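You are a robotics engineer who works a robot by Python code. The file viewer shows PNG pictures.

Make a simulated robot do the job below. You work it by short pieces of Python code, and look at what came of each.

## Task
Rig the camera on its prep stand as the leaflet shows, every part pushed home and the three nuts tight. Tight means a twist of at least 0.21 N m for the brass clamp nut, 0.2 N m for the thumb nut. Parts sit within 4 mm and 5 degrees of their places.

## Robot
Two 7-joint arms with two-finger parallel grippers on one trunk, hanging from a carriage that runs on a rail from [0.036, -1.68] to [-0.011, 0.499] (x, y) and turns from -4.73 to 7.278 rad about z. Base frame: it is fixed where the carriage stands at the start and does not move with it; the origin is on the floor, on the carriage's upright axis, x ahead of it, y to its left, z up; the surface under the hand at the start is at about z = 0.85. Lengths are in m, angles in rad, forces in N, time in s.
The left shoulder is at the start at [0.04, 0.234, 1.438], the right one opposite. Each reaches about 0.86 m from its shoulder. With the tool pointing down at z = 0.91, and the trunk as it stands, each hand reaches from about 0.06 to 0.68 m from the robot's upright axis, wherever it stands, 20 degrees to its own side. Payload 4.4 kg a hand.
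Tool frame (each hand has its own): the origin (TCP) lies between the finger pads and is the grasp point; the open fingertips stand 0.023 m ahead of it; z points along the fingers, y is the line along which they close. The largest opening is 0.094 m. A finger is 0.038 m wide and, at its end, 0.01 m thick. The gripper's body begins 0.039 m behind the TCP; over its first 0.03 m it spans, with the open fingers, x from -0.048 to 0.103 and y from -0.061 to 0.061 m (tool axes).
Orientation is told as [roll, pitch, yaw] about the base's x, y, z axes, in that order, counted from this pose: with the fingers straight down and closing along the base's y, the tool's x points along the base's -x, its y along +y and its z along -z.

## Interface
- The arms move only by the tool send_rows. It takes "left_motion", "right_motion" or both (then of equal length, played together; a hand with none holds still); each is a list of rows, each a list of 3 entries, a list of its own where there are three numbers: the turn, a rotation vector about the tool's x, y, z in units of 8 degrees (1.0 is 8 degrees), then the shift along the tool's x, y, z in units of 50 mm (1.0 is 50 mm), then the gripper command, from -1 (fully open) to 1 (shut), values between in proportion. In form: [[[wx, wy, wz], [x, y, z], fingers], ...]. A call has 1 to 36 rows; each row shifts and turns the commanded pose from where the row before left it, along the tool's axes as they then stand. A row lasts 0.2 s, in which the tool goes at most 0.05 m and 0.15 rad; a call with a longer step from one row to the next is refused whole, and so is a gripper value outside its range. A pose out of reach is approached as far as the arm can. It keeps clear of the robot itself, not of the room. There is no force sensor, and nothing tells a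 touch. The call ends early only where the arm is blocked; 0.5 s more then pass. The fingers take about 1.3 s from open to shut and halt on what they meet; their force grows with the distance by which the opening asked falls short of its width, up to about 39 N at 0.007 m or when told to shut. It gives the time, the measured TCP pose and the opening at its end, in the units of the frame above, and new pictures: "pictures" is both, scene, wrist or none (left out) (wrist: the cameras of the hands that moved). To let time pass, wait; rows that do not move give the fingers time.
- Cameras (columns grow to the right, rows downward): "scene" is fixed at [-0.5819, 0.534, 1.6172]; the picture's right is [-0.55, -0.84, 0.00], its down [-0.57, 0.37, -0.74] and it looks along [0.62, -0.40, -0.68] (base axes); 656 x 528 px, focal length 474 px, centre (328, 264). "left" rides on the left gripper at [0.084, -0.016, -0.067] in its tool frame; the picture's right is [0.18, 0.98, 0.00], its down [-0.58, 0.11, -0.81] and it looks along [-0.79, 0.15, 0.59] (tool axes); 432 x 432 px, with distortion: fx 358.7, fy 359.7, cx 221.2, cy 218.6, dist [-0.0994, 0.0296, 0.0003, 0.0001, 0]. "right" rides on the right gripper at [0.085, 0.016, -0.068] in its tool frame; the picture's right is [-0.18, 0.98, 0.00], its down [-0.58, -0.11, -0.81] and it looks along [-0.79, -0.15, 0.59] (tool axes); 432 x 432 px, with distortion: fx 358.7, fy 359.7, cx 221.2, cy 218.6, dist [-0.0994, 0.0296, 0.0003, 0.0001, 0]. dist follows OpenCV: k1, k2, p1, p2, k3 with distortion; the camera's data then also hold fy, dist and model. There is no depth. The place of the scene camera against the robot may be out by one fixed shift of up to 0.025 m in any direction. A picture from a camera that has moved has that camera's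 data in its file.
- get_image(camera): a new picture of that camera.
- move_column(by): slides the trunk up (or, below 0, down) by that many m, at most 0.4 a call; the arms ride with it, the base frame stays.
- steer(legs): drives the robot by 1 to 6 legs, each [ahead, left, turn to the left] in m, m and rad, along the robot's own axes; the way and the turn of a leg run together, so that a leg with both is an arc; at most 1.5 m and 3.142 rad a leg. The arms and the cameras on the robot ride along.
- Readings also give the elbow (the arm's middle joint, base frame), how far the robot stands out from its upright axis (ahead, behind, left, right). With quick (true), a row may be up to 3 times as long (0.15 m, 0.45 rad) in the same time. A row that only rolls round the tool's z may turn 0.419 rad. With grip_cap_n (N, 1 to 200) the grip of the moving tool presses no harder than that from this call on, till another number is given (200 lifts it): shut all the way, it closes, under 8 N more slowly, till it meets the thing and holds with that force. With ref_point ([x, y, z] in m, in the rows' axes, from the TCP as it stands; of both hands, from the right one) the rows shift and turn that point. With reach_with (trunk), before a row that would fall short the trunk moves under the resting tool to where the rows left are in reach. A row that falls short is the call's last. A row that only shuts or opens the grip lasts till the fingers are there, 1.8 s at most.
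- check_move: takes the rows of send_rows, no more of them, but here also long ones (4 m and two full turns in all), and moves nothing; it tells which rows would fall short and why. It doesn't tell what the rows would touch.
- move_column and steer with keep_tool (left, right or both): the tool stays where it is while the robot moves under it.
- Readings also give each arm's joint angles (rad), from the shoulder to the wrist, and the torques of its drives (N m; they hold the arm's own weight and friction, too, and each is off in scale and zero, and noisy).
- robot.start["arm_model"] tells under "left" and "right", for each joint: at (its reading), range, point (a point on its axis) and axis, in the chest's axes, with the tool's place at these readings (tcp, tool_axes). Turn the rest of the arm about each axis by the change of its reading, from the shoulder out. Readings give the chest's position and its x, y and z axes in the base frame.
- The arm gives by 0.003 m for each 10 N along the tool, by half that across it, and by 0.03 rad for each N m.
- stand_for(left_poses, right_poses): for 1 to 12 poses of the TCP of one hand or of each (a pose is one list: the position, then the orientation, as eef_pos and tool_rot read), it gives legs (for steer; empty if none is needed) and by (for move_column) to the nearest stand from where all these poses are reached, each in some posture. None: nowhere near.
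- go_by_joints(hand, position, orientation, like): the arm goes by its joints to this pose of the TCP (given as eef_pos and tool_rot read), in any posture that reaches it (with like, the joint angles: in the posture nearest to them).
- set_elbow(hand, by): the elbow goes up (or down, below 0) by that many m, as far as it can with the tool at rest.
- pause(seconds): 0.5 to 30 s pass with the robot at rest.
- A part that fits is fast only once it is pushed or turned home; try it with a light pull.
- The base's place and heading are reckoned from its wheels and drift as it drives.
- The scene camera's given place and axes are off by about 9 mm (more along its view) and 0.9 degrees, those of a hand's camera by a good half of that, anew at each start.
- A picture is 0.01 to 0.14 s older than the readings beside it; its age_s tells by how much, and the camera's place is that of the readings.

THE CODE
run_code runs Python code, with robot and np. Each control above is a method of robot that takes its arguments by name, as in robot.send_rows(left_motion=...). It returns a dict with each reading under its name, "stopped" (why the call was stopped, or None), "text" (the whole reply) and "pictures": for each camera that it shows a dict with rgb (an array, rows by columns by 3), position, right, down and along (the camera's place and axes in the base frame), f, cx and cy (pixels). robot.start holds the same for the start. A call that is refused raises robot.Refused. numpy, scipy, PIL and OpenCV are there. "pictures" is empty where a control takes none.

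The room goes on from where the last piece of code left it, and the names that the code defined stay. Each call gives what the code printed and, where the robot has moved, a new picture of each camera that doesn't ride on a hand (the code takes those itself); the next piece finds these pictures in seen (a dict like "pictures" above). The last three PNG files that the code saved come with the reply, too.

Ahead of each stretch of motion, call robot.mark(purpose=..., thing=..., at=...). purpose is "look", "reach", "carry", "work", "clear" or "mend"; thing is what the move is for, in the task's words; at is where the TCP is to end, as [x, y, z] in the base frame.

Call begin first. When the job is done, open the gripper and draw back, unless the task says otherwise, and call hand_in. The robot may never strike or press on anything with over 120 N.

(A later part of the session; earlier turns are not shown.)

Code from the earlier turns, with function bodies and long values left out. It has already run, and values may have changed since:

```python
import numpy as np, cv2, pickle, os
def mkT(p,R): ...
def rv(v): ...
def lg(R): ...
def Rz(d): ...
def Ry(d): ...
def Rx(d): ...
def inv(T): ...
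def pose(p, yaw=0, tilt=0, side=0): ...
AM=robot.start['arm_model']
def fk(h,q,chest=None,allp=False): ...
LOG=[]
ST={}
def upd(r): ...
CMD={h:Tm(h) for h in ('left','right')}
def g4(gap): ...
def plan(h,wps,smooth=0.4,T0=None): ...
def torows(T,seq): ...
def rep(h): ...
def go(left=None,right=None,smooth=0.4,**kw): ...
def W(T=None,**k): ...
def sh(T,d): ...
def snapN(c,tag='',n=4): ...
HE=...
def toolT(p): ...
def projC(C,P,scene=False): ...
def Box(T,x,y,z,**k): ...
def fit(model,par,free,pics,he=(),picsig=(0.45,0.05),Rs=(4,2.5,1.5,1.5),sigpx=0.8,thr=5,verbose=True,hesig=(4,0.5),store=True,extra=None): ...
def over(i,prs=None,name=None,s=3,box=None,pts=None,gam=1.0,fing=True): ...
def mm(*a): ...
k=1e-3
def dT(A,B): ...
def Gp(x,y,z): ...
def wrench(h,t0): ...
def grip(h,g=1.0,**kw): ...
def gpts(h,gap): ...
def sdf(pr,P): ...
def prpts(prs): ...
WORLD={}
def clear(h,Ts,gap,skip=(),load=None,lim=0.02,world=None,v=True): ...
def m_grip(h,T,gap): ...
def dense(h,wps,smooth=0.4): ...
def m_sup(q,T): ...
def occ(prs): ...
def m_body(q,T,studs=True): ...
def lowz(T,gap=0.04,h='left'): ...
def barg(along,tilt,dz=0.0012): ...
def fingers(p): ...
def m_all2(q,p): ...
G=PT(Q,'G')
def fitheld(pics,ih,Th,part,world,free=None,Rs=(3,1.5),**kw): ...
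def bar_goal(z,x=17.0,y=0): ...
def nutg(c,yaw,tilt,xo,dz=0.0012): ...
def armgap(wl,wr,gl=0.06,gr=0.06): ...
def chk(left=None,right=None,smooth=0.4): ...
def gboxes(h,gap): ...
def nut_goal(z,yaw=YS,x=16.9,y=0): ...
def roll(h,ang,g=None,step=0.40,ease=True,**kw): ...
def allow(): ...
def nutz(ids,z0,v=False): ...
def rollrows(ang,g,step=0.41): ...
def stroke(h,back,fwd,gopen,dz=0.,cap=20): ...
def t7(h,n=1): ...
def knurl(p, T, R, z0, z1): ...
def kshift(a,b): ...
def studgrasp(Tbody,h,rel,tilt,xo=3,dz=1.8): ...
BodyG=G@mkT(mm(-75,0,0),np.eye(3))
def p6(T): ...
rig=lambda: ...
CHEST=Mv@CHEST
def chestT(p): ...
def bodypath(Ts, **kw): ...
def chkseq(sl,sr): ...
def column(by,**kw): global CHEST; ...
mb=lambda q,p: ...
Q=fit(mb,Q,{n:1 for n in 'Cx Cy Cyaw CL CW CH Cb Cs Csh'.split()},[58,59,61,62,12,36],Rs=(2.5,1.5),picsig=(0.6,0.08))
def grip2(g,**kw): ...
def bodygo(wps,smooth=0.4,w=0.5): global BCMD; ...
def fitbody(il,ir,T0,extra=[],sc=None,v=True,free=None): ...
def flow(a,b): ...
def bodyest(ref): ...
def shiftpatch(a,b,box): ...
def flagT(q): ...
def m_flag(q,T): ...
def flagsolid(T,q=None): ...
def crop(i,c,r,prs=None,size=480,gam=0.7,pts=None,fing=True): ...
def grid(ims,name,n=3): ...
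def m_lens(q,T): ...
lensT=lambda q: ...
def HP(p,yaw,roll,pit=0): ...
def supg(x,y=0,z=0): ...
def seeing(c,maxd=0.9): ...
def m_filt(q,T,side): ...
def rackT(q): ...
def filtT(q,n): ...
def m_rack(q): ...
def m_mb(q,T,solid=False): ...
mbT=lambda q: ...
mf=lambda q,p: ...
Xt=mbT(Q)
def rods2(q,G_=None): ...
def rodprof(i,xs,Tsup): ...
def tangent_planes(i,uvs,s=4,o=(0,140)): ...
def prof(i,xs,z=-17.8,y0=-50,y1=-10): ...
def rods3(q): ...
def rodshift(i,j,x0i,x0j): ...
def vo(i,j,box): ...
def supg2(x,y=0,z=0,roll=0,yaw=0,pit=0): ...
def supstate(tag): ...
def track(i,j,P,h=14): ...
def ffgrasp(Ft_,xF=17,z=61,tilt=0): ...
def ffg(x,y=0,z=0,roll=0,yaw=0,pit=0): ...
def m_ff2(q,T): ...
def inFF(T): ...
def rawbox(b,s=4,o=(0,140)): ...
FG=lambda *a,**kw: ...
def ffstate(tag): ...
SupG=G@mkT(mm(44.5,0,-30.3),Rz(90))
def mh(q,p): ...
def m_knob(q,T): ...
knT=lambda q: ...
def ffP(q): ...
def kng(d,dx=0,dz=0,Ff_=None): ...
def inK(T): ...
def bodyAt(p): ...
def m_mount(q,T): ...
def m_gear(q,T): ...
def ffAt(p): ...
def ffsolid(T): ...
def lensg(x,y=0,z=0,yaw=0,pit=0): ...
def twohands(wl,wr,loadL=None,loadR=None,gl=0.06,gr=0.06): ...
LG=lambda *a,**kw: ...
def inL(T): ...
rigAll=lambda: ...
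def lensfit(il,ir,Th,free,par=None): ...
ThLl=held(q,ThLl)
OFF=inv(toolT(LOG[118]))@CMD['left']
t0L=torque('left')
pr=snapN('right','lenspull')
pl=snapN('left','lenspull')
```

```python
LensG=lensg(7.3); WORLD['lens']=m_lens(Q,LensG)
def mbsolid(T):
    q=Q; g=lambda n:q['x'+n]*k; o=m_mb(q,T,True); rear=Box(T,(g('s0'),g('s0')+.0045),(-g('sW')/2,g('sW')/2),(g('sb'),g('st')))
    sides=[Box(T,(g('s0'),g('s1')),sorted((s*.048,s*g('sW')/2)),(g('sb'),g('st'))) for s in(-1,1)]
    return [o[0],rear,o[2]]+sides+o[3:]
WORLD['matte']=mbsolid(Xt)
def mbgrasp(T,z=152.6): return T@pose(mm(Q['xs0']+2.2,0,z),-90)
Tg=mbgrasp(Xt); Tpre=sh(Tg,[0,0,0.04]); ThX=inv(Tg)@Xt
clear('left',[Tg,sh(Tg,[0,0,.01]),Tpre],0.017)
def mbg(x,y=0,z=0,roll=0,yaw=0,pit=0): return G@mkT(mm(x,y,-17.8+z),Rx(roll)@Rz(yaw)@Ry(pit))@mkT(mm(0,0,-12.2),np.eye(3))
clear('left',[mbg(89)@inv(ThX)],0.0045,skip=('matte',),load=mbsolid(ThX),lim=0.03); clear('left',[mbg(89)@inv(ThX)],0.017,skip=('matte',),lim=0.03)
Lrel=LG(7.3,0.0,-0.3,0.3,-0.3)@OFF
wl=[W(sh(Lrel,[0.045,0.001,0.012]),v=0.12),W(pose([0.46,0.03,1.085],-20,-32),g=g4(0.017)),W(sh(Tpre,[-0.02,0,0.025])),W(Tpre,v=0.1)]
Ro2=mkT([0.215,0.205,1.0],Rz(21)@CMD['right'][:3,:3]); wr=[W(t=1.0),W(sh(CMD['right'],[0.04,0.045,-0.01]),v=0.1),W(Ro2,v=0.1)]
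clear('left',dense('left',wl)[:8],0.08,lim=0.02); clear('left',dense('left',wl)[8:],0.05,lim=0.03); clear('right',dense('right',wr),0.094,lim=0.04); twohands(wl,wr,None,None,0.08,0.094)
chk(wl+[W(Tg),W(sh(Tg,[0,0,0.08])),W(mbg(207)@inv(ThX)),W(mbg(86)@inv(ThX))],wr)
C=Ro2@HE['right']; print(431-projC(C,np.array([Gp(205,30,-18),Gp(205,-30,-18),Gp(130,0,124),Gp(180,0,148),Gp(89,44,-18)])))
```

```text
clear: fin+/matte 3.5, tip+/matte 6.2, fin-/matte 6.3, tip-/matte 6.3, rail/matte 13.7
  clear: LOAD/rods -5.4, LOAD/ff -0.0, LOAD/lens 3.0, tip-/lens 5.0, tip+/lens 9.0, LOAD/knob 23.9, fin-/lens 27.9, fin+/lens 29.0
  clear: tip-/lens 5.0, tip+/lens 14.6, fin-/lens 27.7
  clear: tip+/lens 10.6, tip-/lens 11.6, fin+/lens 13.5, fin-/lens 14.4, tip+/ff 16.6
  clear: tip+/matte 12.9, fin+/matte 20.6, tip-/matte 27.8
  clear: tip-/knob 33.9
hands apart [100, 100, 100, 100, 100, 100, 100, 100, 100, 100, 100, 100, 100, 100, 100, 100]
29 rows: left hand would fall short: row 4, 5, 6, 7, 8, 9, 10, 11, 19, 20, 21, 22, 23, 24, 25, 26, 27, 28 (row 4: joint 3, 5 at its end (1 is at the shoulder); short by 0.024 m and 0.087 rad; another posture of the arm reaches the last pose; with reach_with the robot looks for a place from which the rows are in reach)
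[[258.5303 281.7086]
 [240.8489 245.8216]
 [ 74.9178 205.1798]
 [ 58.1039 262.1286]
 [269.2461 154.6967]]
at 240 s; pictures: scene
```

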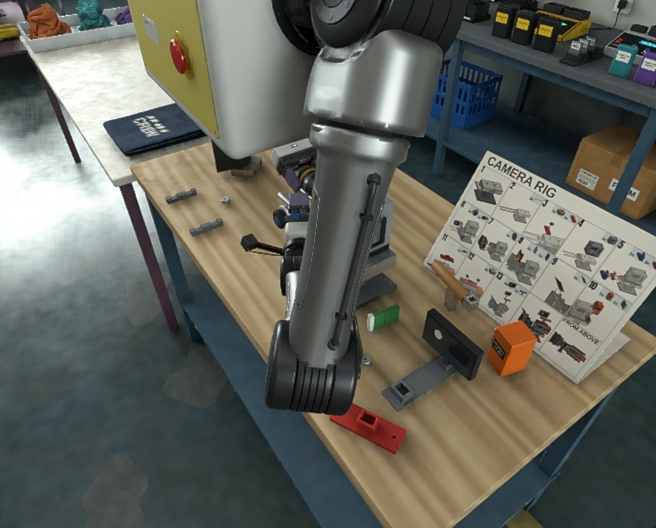

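```python
print(np.round(AM['left']['range'],2).tolist(), np.round(AM['right']['range'],2).tolist()); print(ST['left_elbow'],ST['right_elbow'])
tail=[W(sh(Tpre,[-0.02,0,0.025])),W(Tpre,v=0.1),W(Tg),W(sh(Tg,[0,0,0.08])),W(mbg(207)@inv(ThX)),W(mbg(86)@inv(ThX))]
b=W(sh(Lrel,[0.045,0.001,0.012]),v=0.12)
for nm,mid in dict(A=[pose([0.33,0.04,1.07],1,0)],B=[pose([0.33,0.06,1.07],-30,0)],C=[pose([0.33,0.10,1.07],1,-20)],D=[pose([0.36,0.04,1.06],1,-30,20)],E=[pose([0.36,0.04,1.06],1,-30,-20)],F=[pose([0.32,0.12,1.08],1,-50),pose([0.36,0.1,1.08],1,0)]).items():
    print(nm,end=' '); chk([b]+[W(m) for m in mid]+tail)
```

```text
[[-1.15, 2.97], [-0.4, 2.57], [-2.57, 2.57], [0.03, 2.51], [-2.86, 2.86], [-2.01, 2.01], [-3.0, 3.0]] [[-1.15, 2.97], [-0.4, 2.57], [-2.57, 2.57], [0.03, 2.51], [-2.86, 2.86], [-2.01, 2.01], [-3.0, 3.0]]
[0.5406, 0.0766, 1.4036] [-0.301, 0.3654, 1.1787]
A 34 rows: left hand would fall short: row 5, 6, 7, 8, 9, 10, 11, 19, 20, 21, 27, 28, 29, 30, 31, 32, 33 (row 5: joint 3, 5 at its end (1 is at the shoulder); short by 0.004 m and 0.105 rad; another posture of the arm reaches the last pose; with reach_with the robot looks for a place from which the rows are in reach)
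B 35 rows: left hand would fall short: row 5, 6, 7, 8, 9, 10, 11, 20, 21, 22, 29, 30, 31, 32, 33, 34 (row 5: joint 3, 5 at its end (1 is at the shoulder); short by 0.004 m and 0.105 rad; another posture of the arm reaches the last pose; with reach_with the robot looks for a place from which the rows are in reach)
C 32 rows: left hand would fall short: row 5, 6, 7, 8, 9, 10, 11, 12, 23, 24, 25, 26, 27, 28, 29, 30, 31 (row 5: joint 3, 5 at its end (1 is at the shoulder); short by 0.011 m and 0.105 rad; another posture of the arm reaches the last pose; with reach_with the robot looks for a place from which the rows are in reach)
D 31 rows: left hand would fall short: row 4, 5, 6, 7, 8, 9 (row 4: joint 3, 5 at its end (1 is at the shoulder); short by 0.008 m and 0.07 rad; another posture of the arm reaches the last pose; with reach_with the robot looks for a place from which the rows are in reach)
E 31 rows: every row is in reach
F 35 rows: left hand would fall short: row 5, 6, 7, 8, 9, 10, 11, 12, 20, 21, 22, 28, 29, 30, 31, 32, 33, 34 (row 5: joint 3, 5 at its end (1 is at the shoulder); short by 0.029 m and 0.07 rad; another posture of the arm reaches the last pose; with reach_with the robot looks for a place from which the rows are in reach)
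at 240 s; pictures: scene
```

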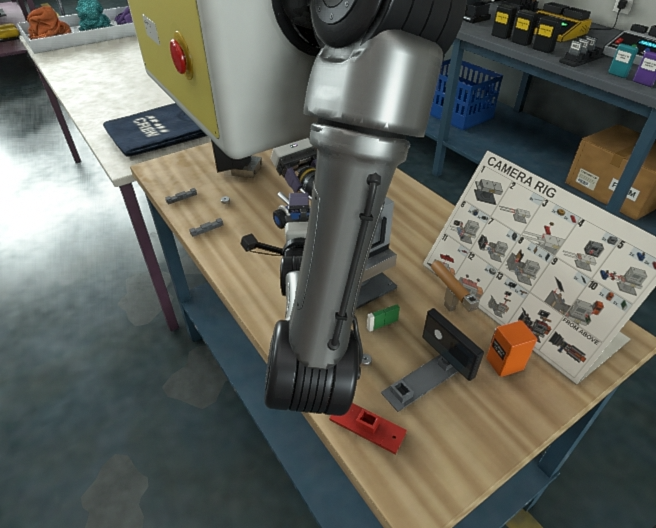

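```python
def jacq(h,q):
    T,P=fk(h,q,CHEST,True); J=np.zeros((6,7))
    for i in range(7):
        d=np.zeros(7); d[i]=1e-5; T2=fk(h,q+d,CHEST); J[:3,i]=(T2[:3,3]-T[:3,3])/1e-5; J[3:,i]=lg(T2[:3,:3]@T[:3,:3].T)/1e-5
    return T,J
def simq(h,Ts,q=None,v=True,every=4):
    q=np.array(ST[h+'_joint angles'] if q is None else q,float); rg=np.array(AM[h]['range']); out=[]
    for T in Ts:
        for it in range(4):
            Tq,J=jacq(h,q); e=np.r_[T[:3,3]-Tq[:3,3],0.3*lg(T[:3,:3]@Tq[:3,:3].T)]; J[3:]*=0.3
            Wt=np.diag(np.clip(np.minimum(q-rg[:,0],rg[:,1]-q)/0.4,0.15,1))
            q=np.clip(q+Wt@J.T@np.linalg.solve(J@Wt@J.T+1e-4*np.eye(6),e),rg[:,0],rg[:,1])
        out.append(np.r_[q,np.linalg.norm(e)*1e3])
    out=np.array(out)
    if v: print(np.round(out[::every],2)); print(np.round(out[-1],2))
    return out
print(dT(fk('left',np.array(ST['left_joint angles']),CHEST),CMD['left']))
for nm,mid in dict(E=[pose([0.36,0.04,1.06],1,-30,-20)],H=[pose([0.36,0.04,1.06],-3,-42,-22),pose([0.48,0.03,1.08],-20,-15,-15)],I=[pose([0.37,0.04,1.065],-5,-40,-26)]).items():
    w=[b]+[W(m) for m in mid]+tail; print(nm,end=' '); chk(w); simq('left',dense('left',w[:-4]),every=7)
```

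```text
(array([-1.85,  0.08, -1.44]), array([-0.14, -0.12, -0.23]))
E 31 rows: every row is in reach
[[ 1.03  1.07 -2.36  1.75 -2.8  -0.53  0.15  0.  ]
 [ 1.09  1.29 -2.34  1.9  -2.8  -0.25  0.03  0.  ]
 [ 0.74  1.46 -1.9   2.01 -2.72  0.09 -0.25  0.04]
 [ 1.43  1.48 -2.57  1.92 -1.54  0.17 -1.57  0.01]
 [ 1.5   1.52 -2.56  1.81 -1.44  0.37 -1.9   0.  ]
 [ 1.55  1.53 -2.55  1.69 -1.47  0.5  -2.12  0.  ]
 [ 1.53  1.49 -2.55  1.53 -1.47  0.55 -2.36  0.  ]]
[ 1.43  1.41 -2.55  1.4  -1.28  0.47 -2.53  0.  ]
H 31 rows: left hand would fall short: row 8, 9, 10, 11, 12, 13, 14, 21, 22, 23, 24, 25, 26, 27, 28, 29, 30 (row 8: joint 3, 5 at its end (1 is at the shoulder); short by 0.008 m and 0.035 rad; another posture of the arm reaches the last pose; with reach_with the robot looks for a place from which the rows are in reach)
[[  1.03   1.07  -2.36   1.75  -2.8   -0.53   0.15   0.  ]
 [  1.     1.32  -2.26   1.87  -2.76  -0.35  -0.04   0.  ]
 [  1.35   1.43  -2.56   1.92  -2.86  -0.17  -0.1    3.53]
 [ -1.15   1.85  -0.09   1.9   -2.81  -0.11  -0.24  28.85]
 [ -1.15   1.98  -0.21   1.8   -2.84  -0.12  -0.32  11.65]
 [ -1.15   2.07  -0.25   1.67  -2.86  -0.16  -0.42  47.5 ]
 [ -1.15   2.09  -0.23   1.47  -2.86  -0.2   -0.54 137.45]]
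[ -1.15   2.08  -0.21   1.46  -2.86  -0.21  -0.55 146.02]
I 31 rows: left hand would fall short: row 9, 10, 11, 12, 13, 14, 15, 21, 22, 23, 24, 25, 26, 27, 28, 29, 30 (row 9: joint 3, 5 at its end (1 is at the shoulder); short by 0.027 m and 0.122 rad; another posture of the arm reaches the last pose; with reach_with the robot looks for a place from which the rows are in reach)
[[  1.03   1.07  -2.36   1.75  -2.8   -0.53   0.15   0.  ]
 [  0.99   1.33  -2.25   1.87  -2.76  -0.35  -0.07   0.  ]
 [  1.3    1.46  -2.52   1.89  -2.86  -0.21  -0.15   6.59]
 [  1.35   1.52  -2.41   1.65  -2.86  -0.49   0.25 313.43]
 [  0.45   1.59  -1.45   1.57  -2.86  -0.46   0.56 334.89]
 [ -1.15   2.1   -0.27   1.57  -2.86  -0.18  -0.5   81.04]]
[ -1.15   2.08  -0.21   1.46  -2.86  -0.21  -0.55 146.01]
at 240 s; pictures: scene
```

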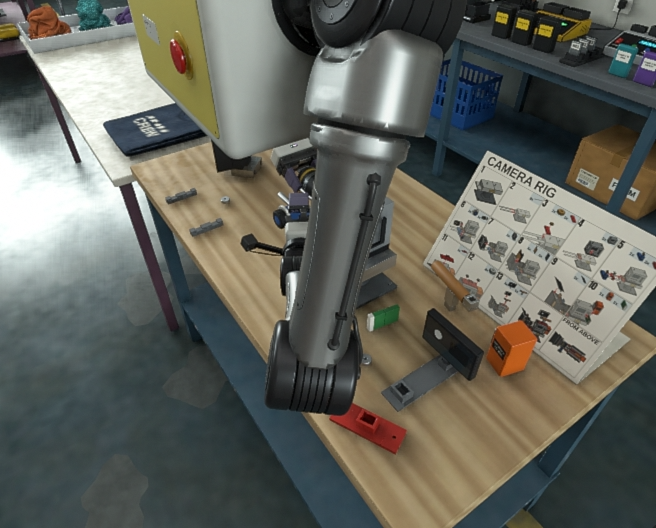

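```python
def ok(left=None,right=None,smooth=0.4,extra=None):
    s={h:plan(h,w,smooth) for h,w in (('left',left),('right',right)) if w is not None}
    n=max(len(v) for v in s.values()); kk=int(np.ceil(n/(36-(len(extra) if extra else 0))))
    a={h+'_motion':torows(CMD[h],(v+v[-1:]*(n-len(v)))[::-1][::kk][::-1]+([(T,0) for T in extra] if extra else [])) for h,v in s.items()}
    t=robot.check_move(**a)['text']; return ('every row is in reach' in t),t
head=[W(sh(Tpre,[-0.02,0,0.025])),W(Tpre,v=0.1)]
res=[]
for yaw,tilt,side,y in [(1,-30,-20,.04),(30,-50,0,.05),(45,-45,0,.05),(60,-40,0,.06),(30,-35,-20,.05),(1,-35,-40,.05),(1,-20,-35,.04),(-30,-50,0,.04),(-45,-45,0,.02),(1,-30,35,.04),(1,-45,25,.0),(-25,-45,0,-.03),(45,-55,0,.12),(20,-20,-20,.04)]:
    w=[b,W(pose([0.36,y,1.065],yaw,tilt,side))]+head
    a=ok(w)[0]; c=ok(w,extra=[Tpre@mkT([0,0,0],Rz(-100))])[0] if a else None; d=ok(w,extra=[Tpre@mkT([0,0,0],Rz(60))])[0] if a else None
    print((yaw,tilt,side,y),a,c,d)
```

```text
(1, -30, -20, 0.04) True True False
(30, -50, 0, 0.05) False None None
(45, -45, 0, 0.05) False None None
(60, -40, 0, 0.06) False None None
(30, -35, -20, 0.05) False None None
(1, -35, -40, 0.05) False None None
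(1, -20, -35, 0.04) True True False
(-30, -50, 0, 0.04) False None None
(-45, -45, 0, 0.02) False None None
(1, -30, 35, 0.04) False None None
(1, -45, 25, 0.0) False None None
(-25, -45, 0, -0.03) False None None
(45, -55, 0, 0.12) False None None
(20, -20, -20, 0.04) True True False
at 240 s; pictures: scene
```

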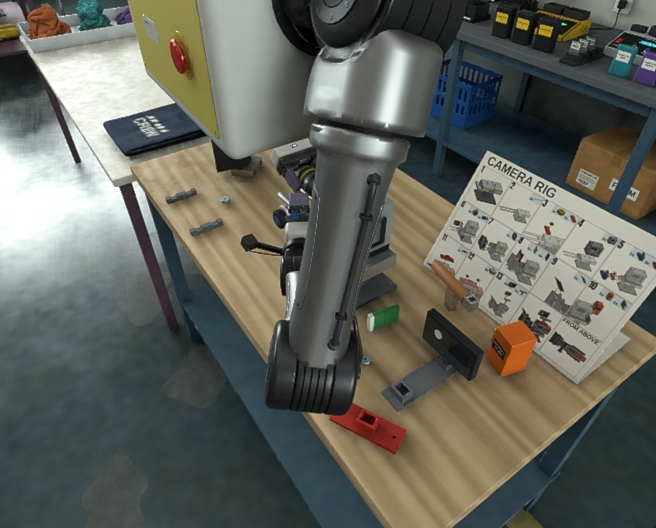

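```python
def lerpT(A,B,n=20): return [mkT(A[:3,3]+(B[:3,3]-A[:3,3])*i/n,A[:3,:3]@rv(lg(A[:3,:3].T@B[:3,:3])*i/n)) for i in range(1,n+1)]
def ik(h,T,q0): return simq(h,lerpT(fk(h,np.array(q0),CHEST),T,12),q0,v=False)[-1]
Tb=pose([0.345,0.045,1.085],1.24,-48); wb=[W(sh(Lrel,[0.04,0.001,0.012]),v=0.12),W(Tb)]
print(ok(wb)); qa=simq('left',dense('left',wb),v=False)[-1]; print(np.round(qa,2))
Tj=sh(Tpre,[-0.0,0,0.045]); qb=ik('left',Tj,[-0.1,1.21,-0.99,2.02,0.62,-0.96,0.99]); print(np.round(qb,2))
Ts_=[fk('left',qa[:7]+(qb[:7]-qa[:7])*s,CHEST) for s in np.linspace(0,1,25)]
print(np.round([T[:3,3] for T in Ts_][::2],3)); clear('left',Ts_,0.08,lim=0.08)
print(np.round([fk('left',qa[:7]+(qb[:7]-qa[:7])*s,CHEST,True)[1][3] for s in (0,.5,1)],3))
for T in (Tg,mbg(207)@inv(ThX),mbg(89)@inv(ThX)): print(np.round(ik('left',T,qb[:7]),2))
```

```text
(False, 'left hand would fall short: row 4, 5, 6 (row 4: joint 3, 5 at its end (1 is at the shoulder); short by 0.01 m and 0.035 rad; another posture of the arm reaches the last pose; with reach_with the robot looks for a place from which the rows are in reach)')
[  1.67   1.32  -2.57   1.97  -2.86  -0.47   0.49 199.  ]
[-0.05  1.57 -0.85  1.52  1.63 -0.67  0.7   0.  ]
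[[ 0.311 -0.088  1.194]
 [ 0.325 -0.117  1.197]
 [ 0.354 -0.144  1.195]
 [ 0.396 -0.164  1.187]
 [ 0.447 -0.173  1.173]
 [ 0.502 -0.168  1.154]
 [ 0.554 -0.149  1.134]
 [ 0.6   -0.119  1.114]
 [ 0.634 -0.083  1.098]
 [ 0.654 -0.045  1.086]
 [ 0.662 -0.013  1.08 ]
 [ 0.659  0.009  1.08 ]
 [ 0.649  0.017  1.087]]
  clear: tip+/matte 34.3, tip-/matte 46.6, fin+/matte 56.9, tip-/blue 65.6, fin-/matte 66.8, cam/matte 69.1
[[0.586 0.126 1.513]
 [0.595 0.184 1.471]
 [0.602 0.219 1.502]]
[-0.    1.33 -0.84  1.28  1.53 -0.7   0.62  0.  ]
[-0.01  1.36 -0.86  2.18  0.8  -1.06  0.95  0.  ]
[ 0.1   1.05 -0.94  2.28  0.64 -1.42  1.11  0.  ]
at 240 s; pictures: scene
```

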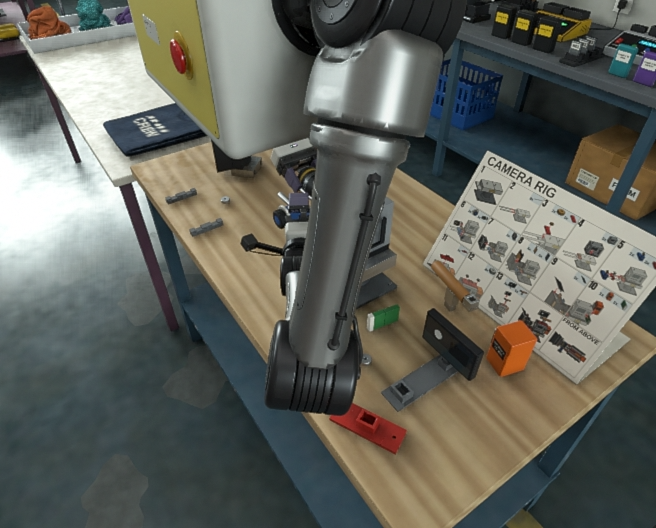

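```python
for d,yw,ti in [((0.07,0,0.04),1.24,-60),((0.07,0.01,0.04),15,-60),((0.06,0.03,0.05),10,-62),((0.08,0.02,0.05),20,-60),((0.07,0.03,0.06),15,-65)]:
    Tb=pose(Lrel[:3,3]+d,yw,ti); wb=[W(sh(Lrel,[0.035,0.001,0.015]),v=0.12),W(Tb)]
    qa=simq('left',dense('left',wb),v=False)[-1]; print(d,yw,ti,ok(wb)[0],np.round(qa,2))
    Ts_=[fk('left',qa[:7]+(qb[:7]-qa[:7])*s,CHEST) for s in np.linspace(0,1,25)]; clear('left',Ts_,0.08,lim=0.06)
print(np.round([T[:3,3] for T in Ts_][::3],3))
```

```text
(0.07, 0, 0.04) 1.24 -60 False [ 1.27  1.18 -2.57  1.77 -2.86 -0.66  0.22 10.59]
  clear: tip-/matte -1.4, fin-/matte 13.5, tip+/matte 19.6, tip+/lens 37.4, tip-/blue 40.5, fin+/matte 40.9, tip-/orange 42.8, rail/matte 43.9, cam/matte 46.1
(0.07, 0.01, 0.04) 15 -60 True [ 0.99  1.31 -2.28  1.84 -2.73 -0.55  0.13  0.  ]
  clear: tip-/matte 7.9, fin-/matte 22.9, tip+/matte 26.6, tip+/lens 41.1, fin+/matte 48.3, rail/matte 54.6, cam/matte 57.1, tip-/lens 59.4
(0.06, 0.03, 0.05) 10 -62 True [ 1.07  1.31 -2.39  1.88 -2.8  -0.59  0.12  0.  ]
  clear: tip-/matte 6.9, fin-/matte 22.3, tip+/matte 26.1, tip+/lens 42.4, tip-/lens 47.4, fin+/matte 47.6, rail/matte 54.2, cam/matte 57.4
(0.08, 0.02, 0.05) 20 -60 True [ 0.92  1.38 -2.22  1.89 -2.66 -0.54  0.07  0.  ]
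  clear: tip-/matte 14.4, fin-/matte 29.6, tip+/matte 29.6, fin+/matte 51.8, tip+/lens 55.4, rail/matte 59.9
(0.07, 0.03, 0.06) 15 -65 True [ 0.99  1.36 -2.3   1.88 -2.73 -0.64  0.09  0.  ]
  clear: tip-/matte 12.9, fin-/matte 28.0, tip+/matte 29.3, fin+/matte 51.4, rail/matte 56.5, tip+/lens 56.5
[[ 0.331  0.064  1.088]
 [ 0.376 -0.003  1.087]
 [ 0.448 -0.049  1.082]
 [ 0.53  -0.063  1.076]
 [ 0.604 -0.049  1.069]
 [ 0.654 -0.018  1.065]
 [ 0.675  0.014  1.064]
 [ 0.67   0.029  1.07 ]
 [ 0.649  0.017  1.087]]
at 240 s; pictures: scene
```

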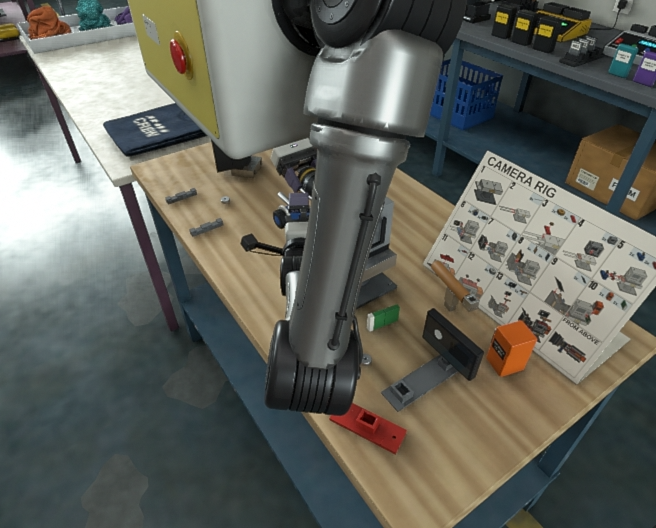

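```python
Tb=pose(Lrel[:3,3]+(0.08,0.025,0.062),20,-60); wb=[W(sh(Lrel,[0.035,0.001,0.015]),v=0.12),W(Tb,g=g4(0.05))]
Tj=sh(Tpre,[-0.05,0.0,0.085]); qb=ik('left',Tj,[-0.1,1.21,-0.99,2.02,0.62,-0.96,0.99])
qa=simq('left',dense('left',wb),v=False)[-1]; print(ok(wb)[0],np.round(qa,2),np.round(qb,2))
clear('left',[fk('left',qa[:7]+(qb[:7]-qa[:7])*s,CHEST) for s in np.linspace(0,1,25)],0.08,lim=0.09)
robot.mark(purpose='clear',thing='lens',at=Tb[:3,3].tolist())
go([W(Lrel,t=0.3)],quiet=True); grip('left',g4(0.078))
wb[1].pop('g'); go(wb)
pr=snapN('right','lensdone'); over(pr,m_lens(Q,LensG)+rigAll(),'a.png',s=3)
qa=np.array(ST['left_joint angles']); clear('left',[fk('left',qa[:7]+(qb[:7]-qa[:7])*s,CHEST) for s in np.linspace(0,1,25)],0.08,lim=0.09)
```

```text
True [ 0.97  1.42 -2.26  1.93 -2.68 -0.52  0.08  0.  ] [-0.06  1.69 -0.85  1.77  1.52 -0.65  0.95  0.  ]
  clear: tip-/matte 50.4, tip+/lens 63.2, fin-/matte 63.8, tip+/matte 68.2, tip-/lens 78.1, fin+/lens 85.1, fin+/matte 89.6, cam/matte 90.0
left gap 0.0779
left pos [0.344  0.0582 1.0898] err mm [ 3.4 -1.  -0.2] deg [-0.05 -0.46  0.17] gap 0.0779 q [ 1.02  1.41 -2.31  1.92 -2.66 -0.52  0.06]
  clear: tip-/matte 48.6, fin-/matte 61.9, tip+/lens 62.8, tip+/matte 67.2, tip-/lens 79.2, fin+/lens 84.8, fin+/matte 88.6, cam/matte 88.7, rail/matte 89.5
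at 244 s; pictures: scene, a.png
```

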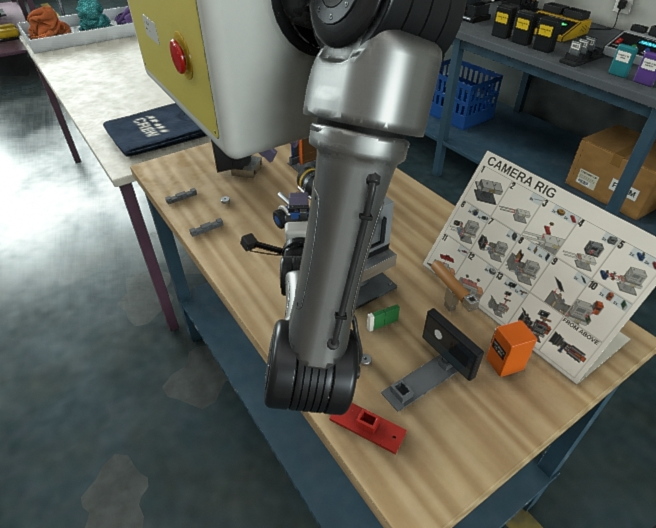

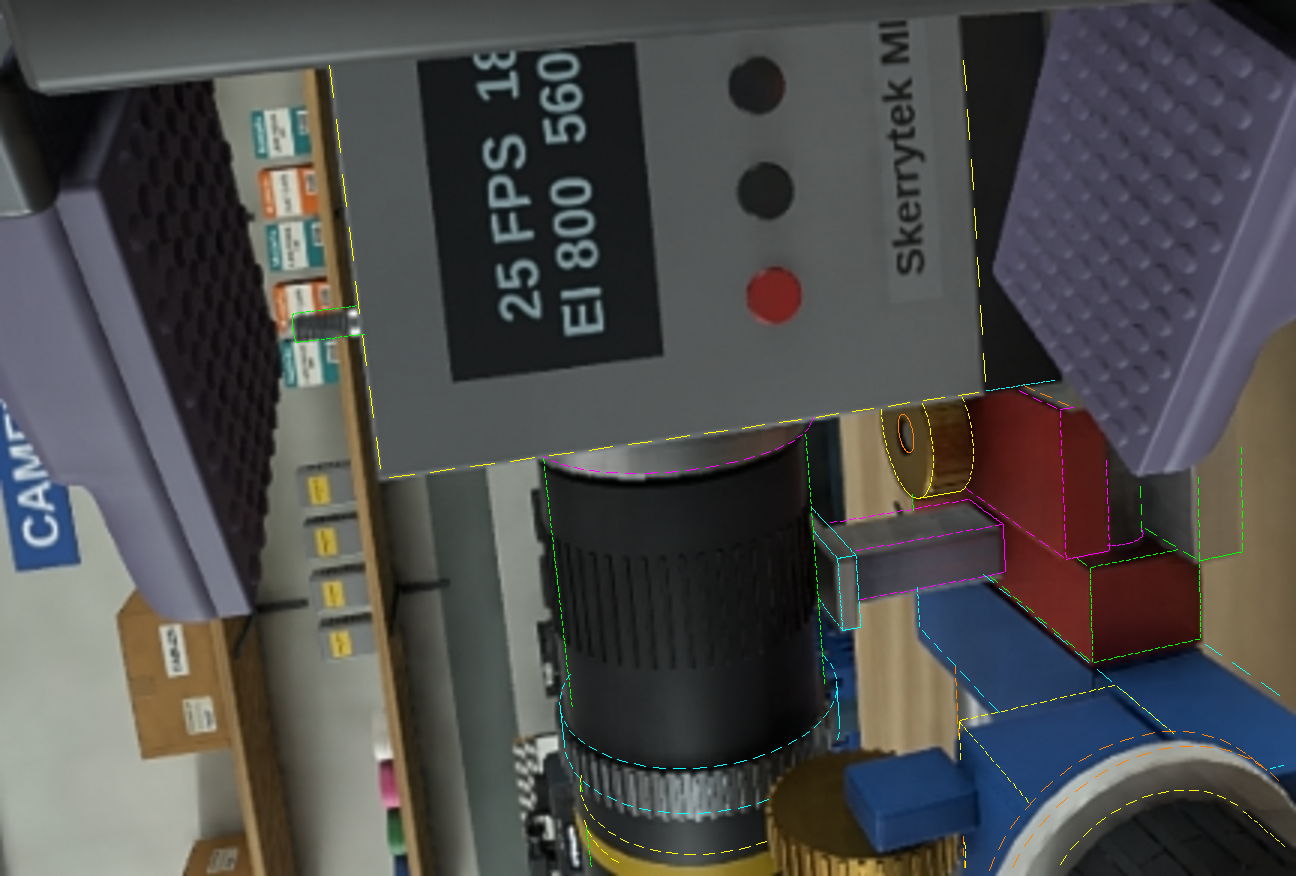

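```python
robot.mark(purpose='reach',thing='matte box',at=Tpre[:3,3].tolist())
P6=p6(Tj); r=robot.go_by_joints(hand='left',position=list(P6[:3]),orientation=list(P6[3:]),like=[float(a) for a in qb[:7]]); upd(r); ST['text']=r['text']; print(r['stopped'],r['text'][:200])
CMD['left']=Tj.copy(); rep('left'); rep('right')
pl=snapN('left','mbfar'); over(pl,m_mb(Q,Xt),'a.png',s=4,gam=0.7)
```

```text
None clock: 249.5
left_eef_pos: [0.5998, 0.0156, 1.1279]
left_tool_rot: [0.0, 0.001, -0.796]
left_finger_gap: 0.0779
left_joint angles: [0.009, 1.682, -0.908, 1.765, 1.506, -0.667, 0.949]
left_joint torque
left pos [0.5998 0.0156 1.1279] err mm [ 0.6 -1.6  0.5] deg [ 0.04  0.04 -0.13] gap 0.0779 q [ 0.01  1.68 -0.91  1.76  1.51 -0.67  0.95]
right pos [0.102  0.147  1.0425] err mm [ 2.  -1.  -2.5] deg [-0.09 -0.14 -0.08] gap 0.094 q [-0.4   0.23 -0.98  1.63 -0.21  0.34  1.57]
at 250 s; pictures: scene, a.png
```

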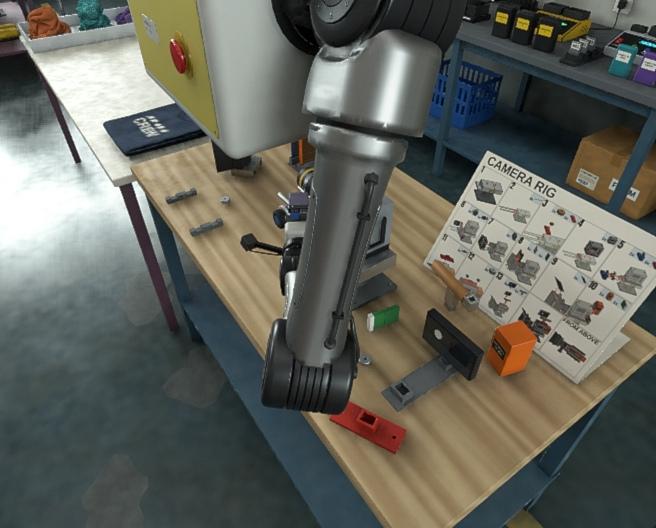

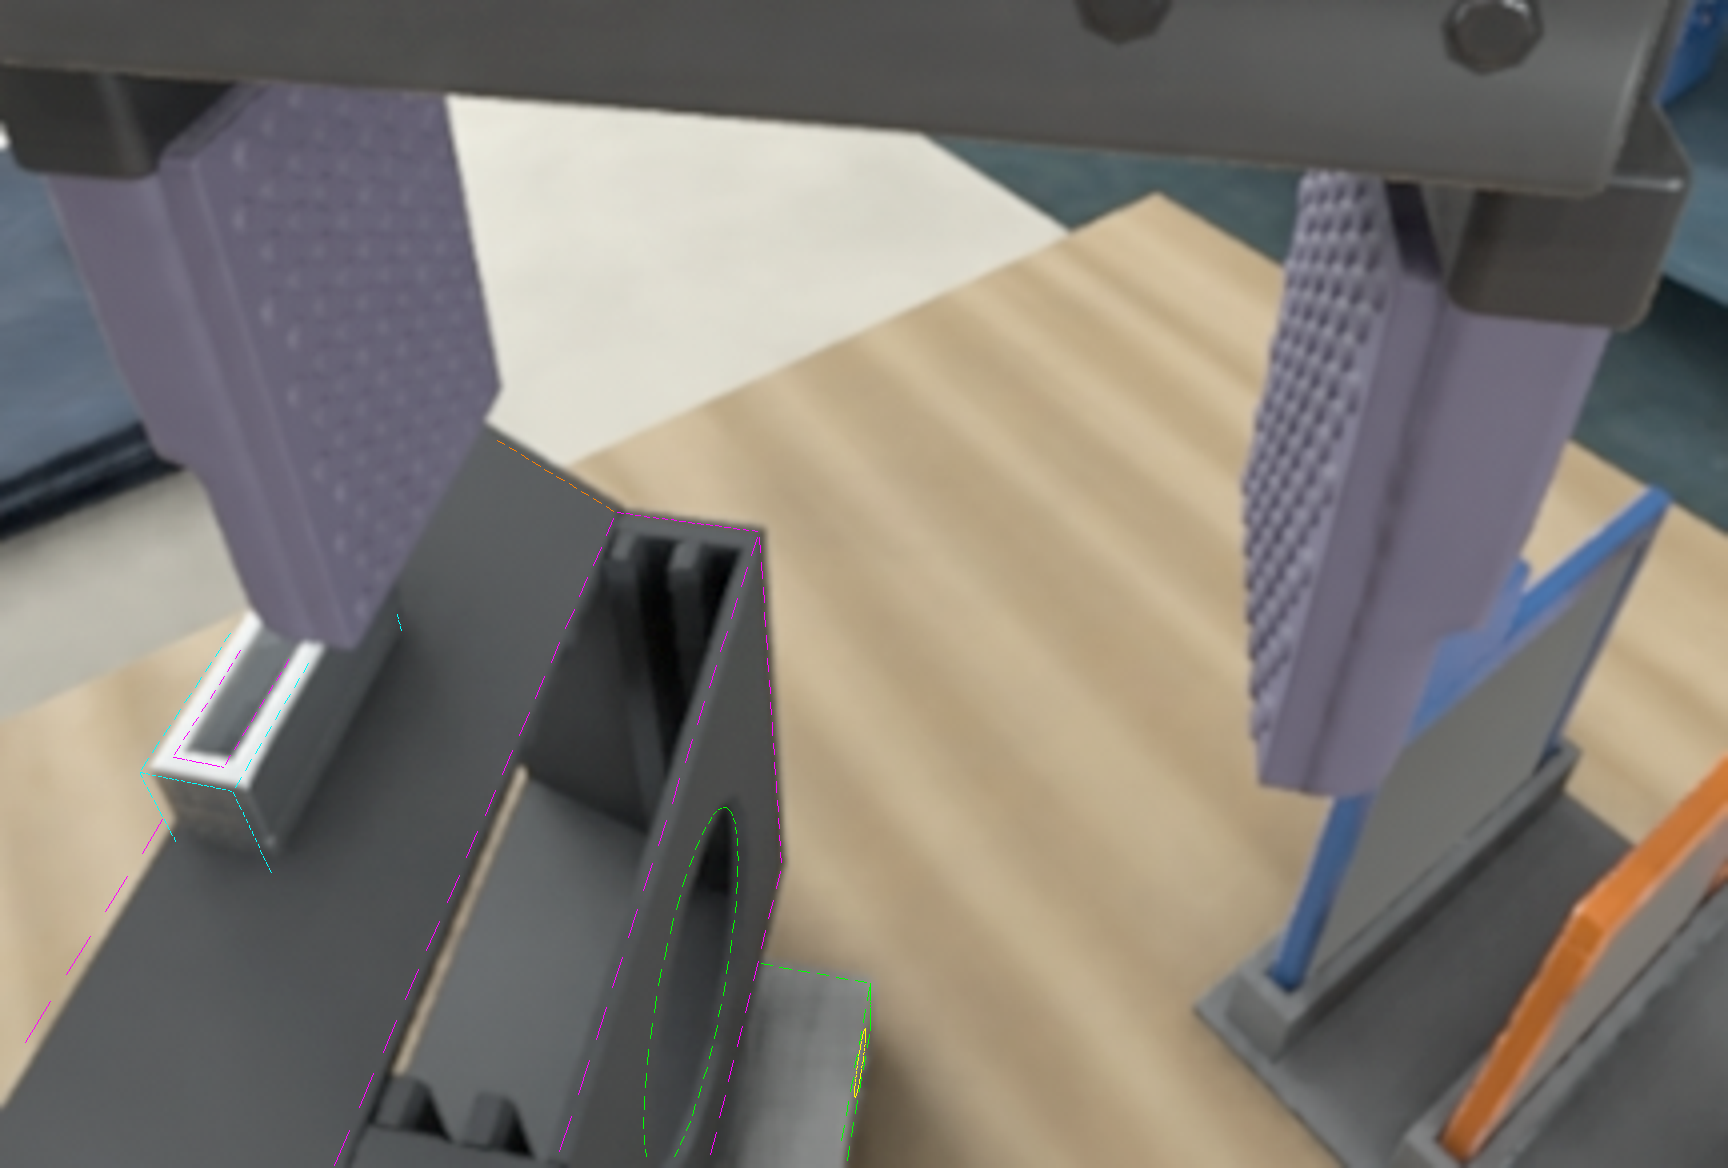

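```python
fr={a:1.0 for a in Q if a.startswith('x')}; fr.update(Xx=2,Xy=2,Xyaw=.5,xfW=.3,xfH=.3,xhz=.2,xkw=.5,xh1=3,xhW=3,xht=2,xst=2,xkt=2)
qx=fit(mf,Q,fr,[128,2,3,27,59],picsig=(0.6,0.06),Rs=(5,4,3,2,1.5),thr=3.5,store=True)
Q.update(qx); Xt=mbT(Q)
over(128,m_mb(Q,Xt),'a.png',s=9,box=(20,250,230,432),gam=0.55)
over(2,m_mb(Q,Xt),'b.png',s=11,box=(100,215,255,350),gam=0.55)
```

```text
xfL=73.82(0.95) xfW=88.05(0.26) xfH=24.25(0.25) xs0=25.24(0.18) xs1=54.66(0.25) xsW=127.19(0.37) xsb=36.77(0.44) xst=154.07(0.37) xk0=82.25(0.33) xk1=97.95(0.36) xkW=49.42(0.41) xkt=178.64(0.43) xh1=99.67(0.41) xhW=164.00(0.59) xhb=25.27(0.95) xht=162.77(0.57) xhz=12.25(0.19) xoz=97.13(0.46) xor=33.31(0.28) xkw=3.70(0.16) Xx=629.43(0.46) Xy=-2.82(0.38) Xyaw=44.77(0.10)
 pic 128 n 280 med 0.24 dpose mm [ 0.05  0.87 -0.33] deg [ 0.01  0.01 -0.  ]
 pic 2 n 564 med 0.15 dpose mm [-0.1  -0.24  0.21] deg [-0.06  0.01  0.01]
 pic 3 n 175 med 0.36 dpose mm [ 0.02 -0.14  0.05] deg [-0.01 -0.   -0.01]
 pic 27 n 299 med 0.25 dpose mm [ 0.01 -0.21  0.05] deg [-0.   -0.01 -0.02]
 pic 59 n 274 med 0.29 dpose mm [ 0.03 -0.2  -0.  ] deg [-0.    0.   -0.03]
at 250 s; pictures: a.png, b.png
```

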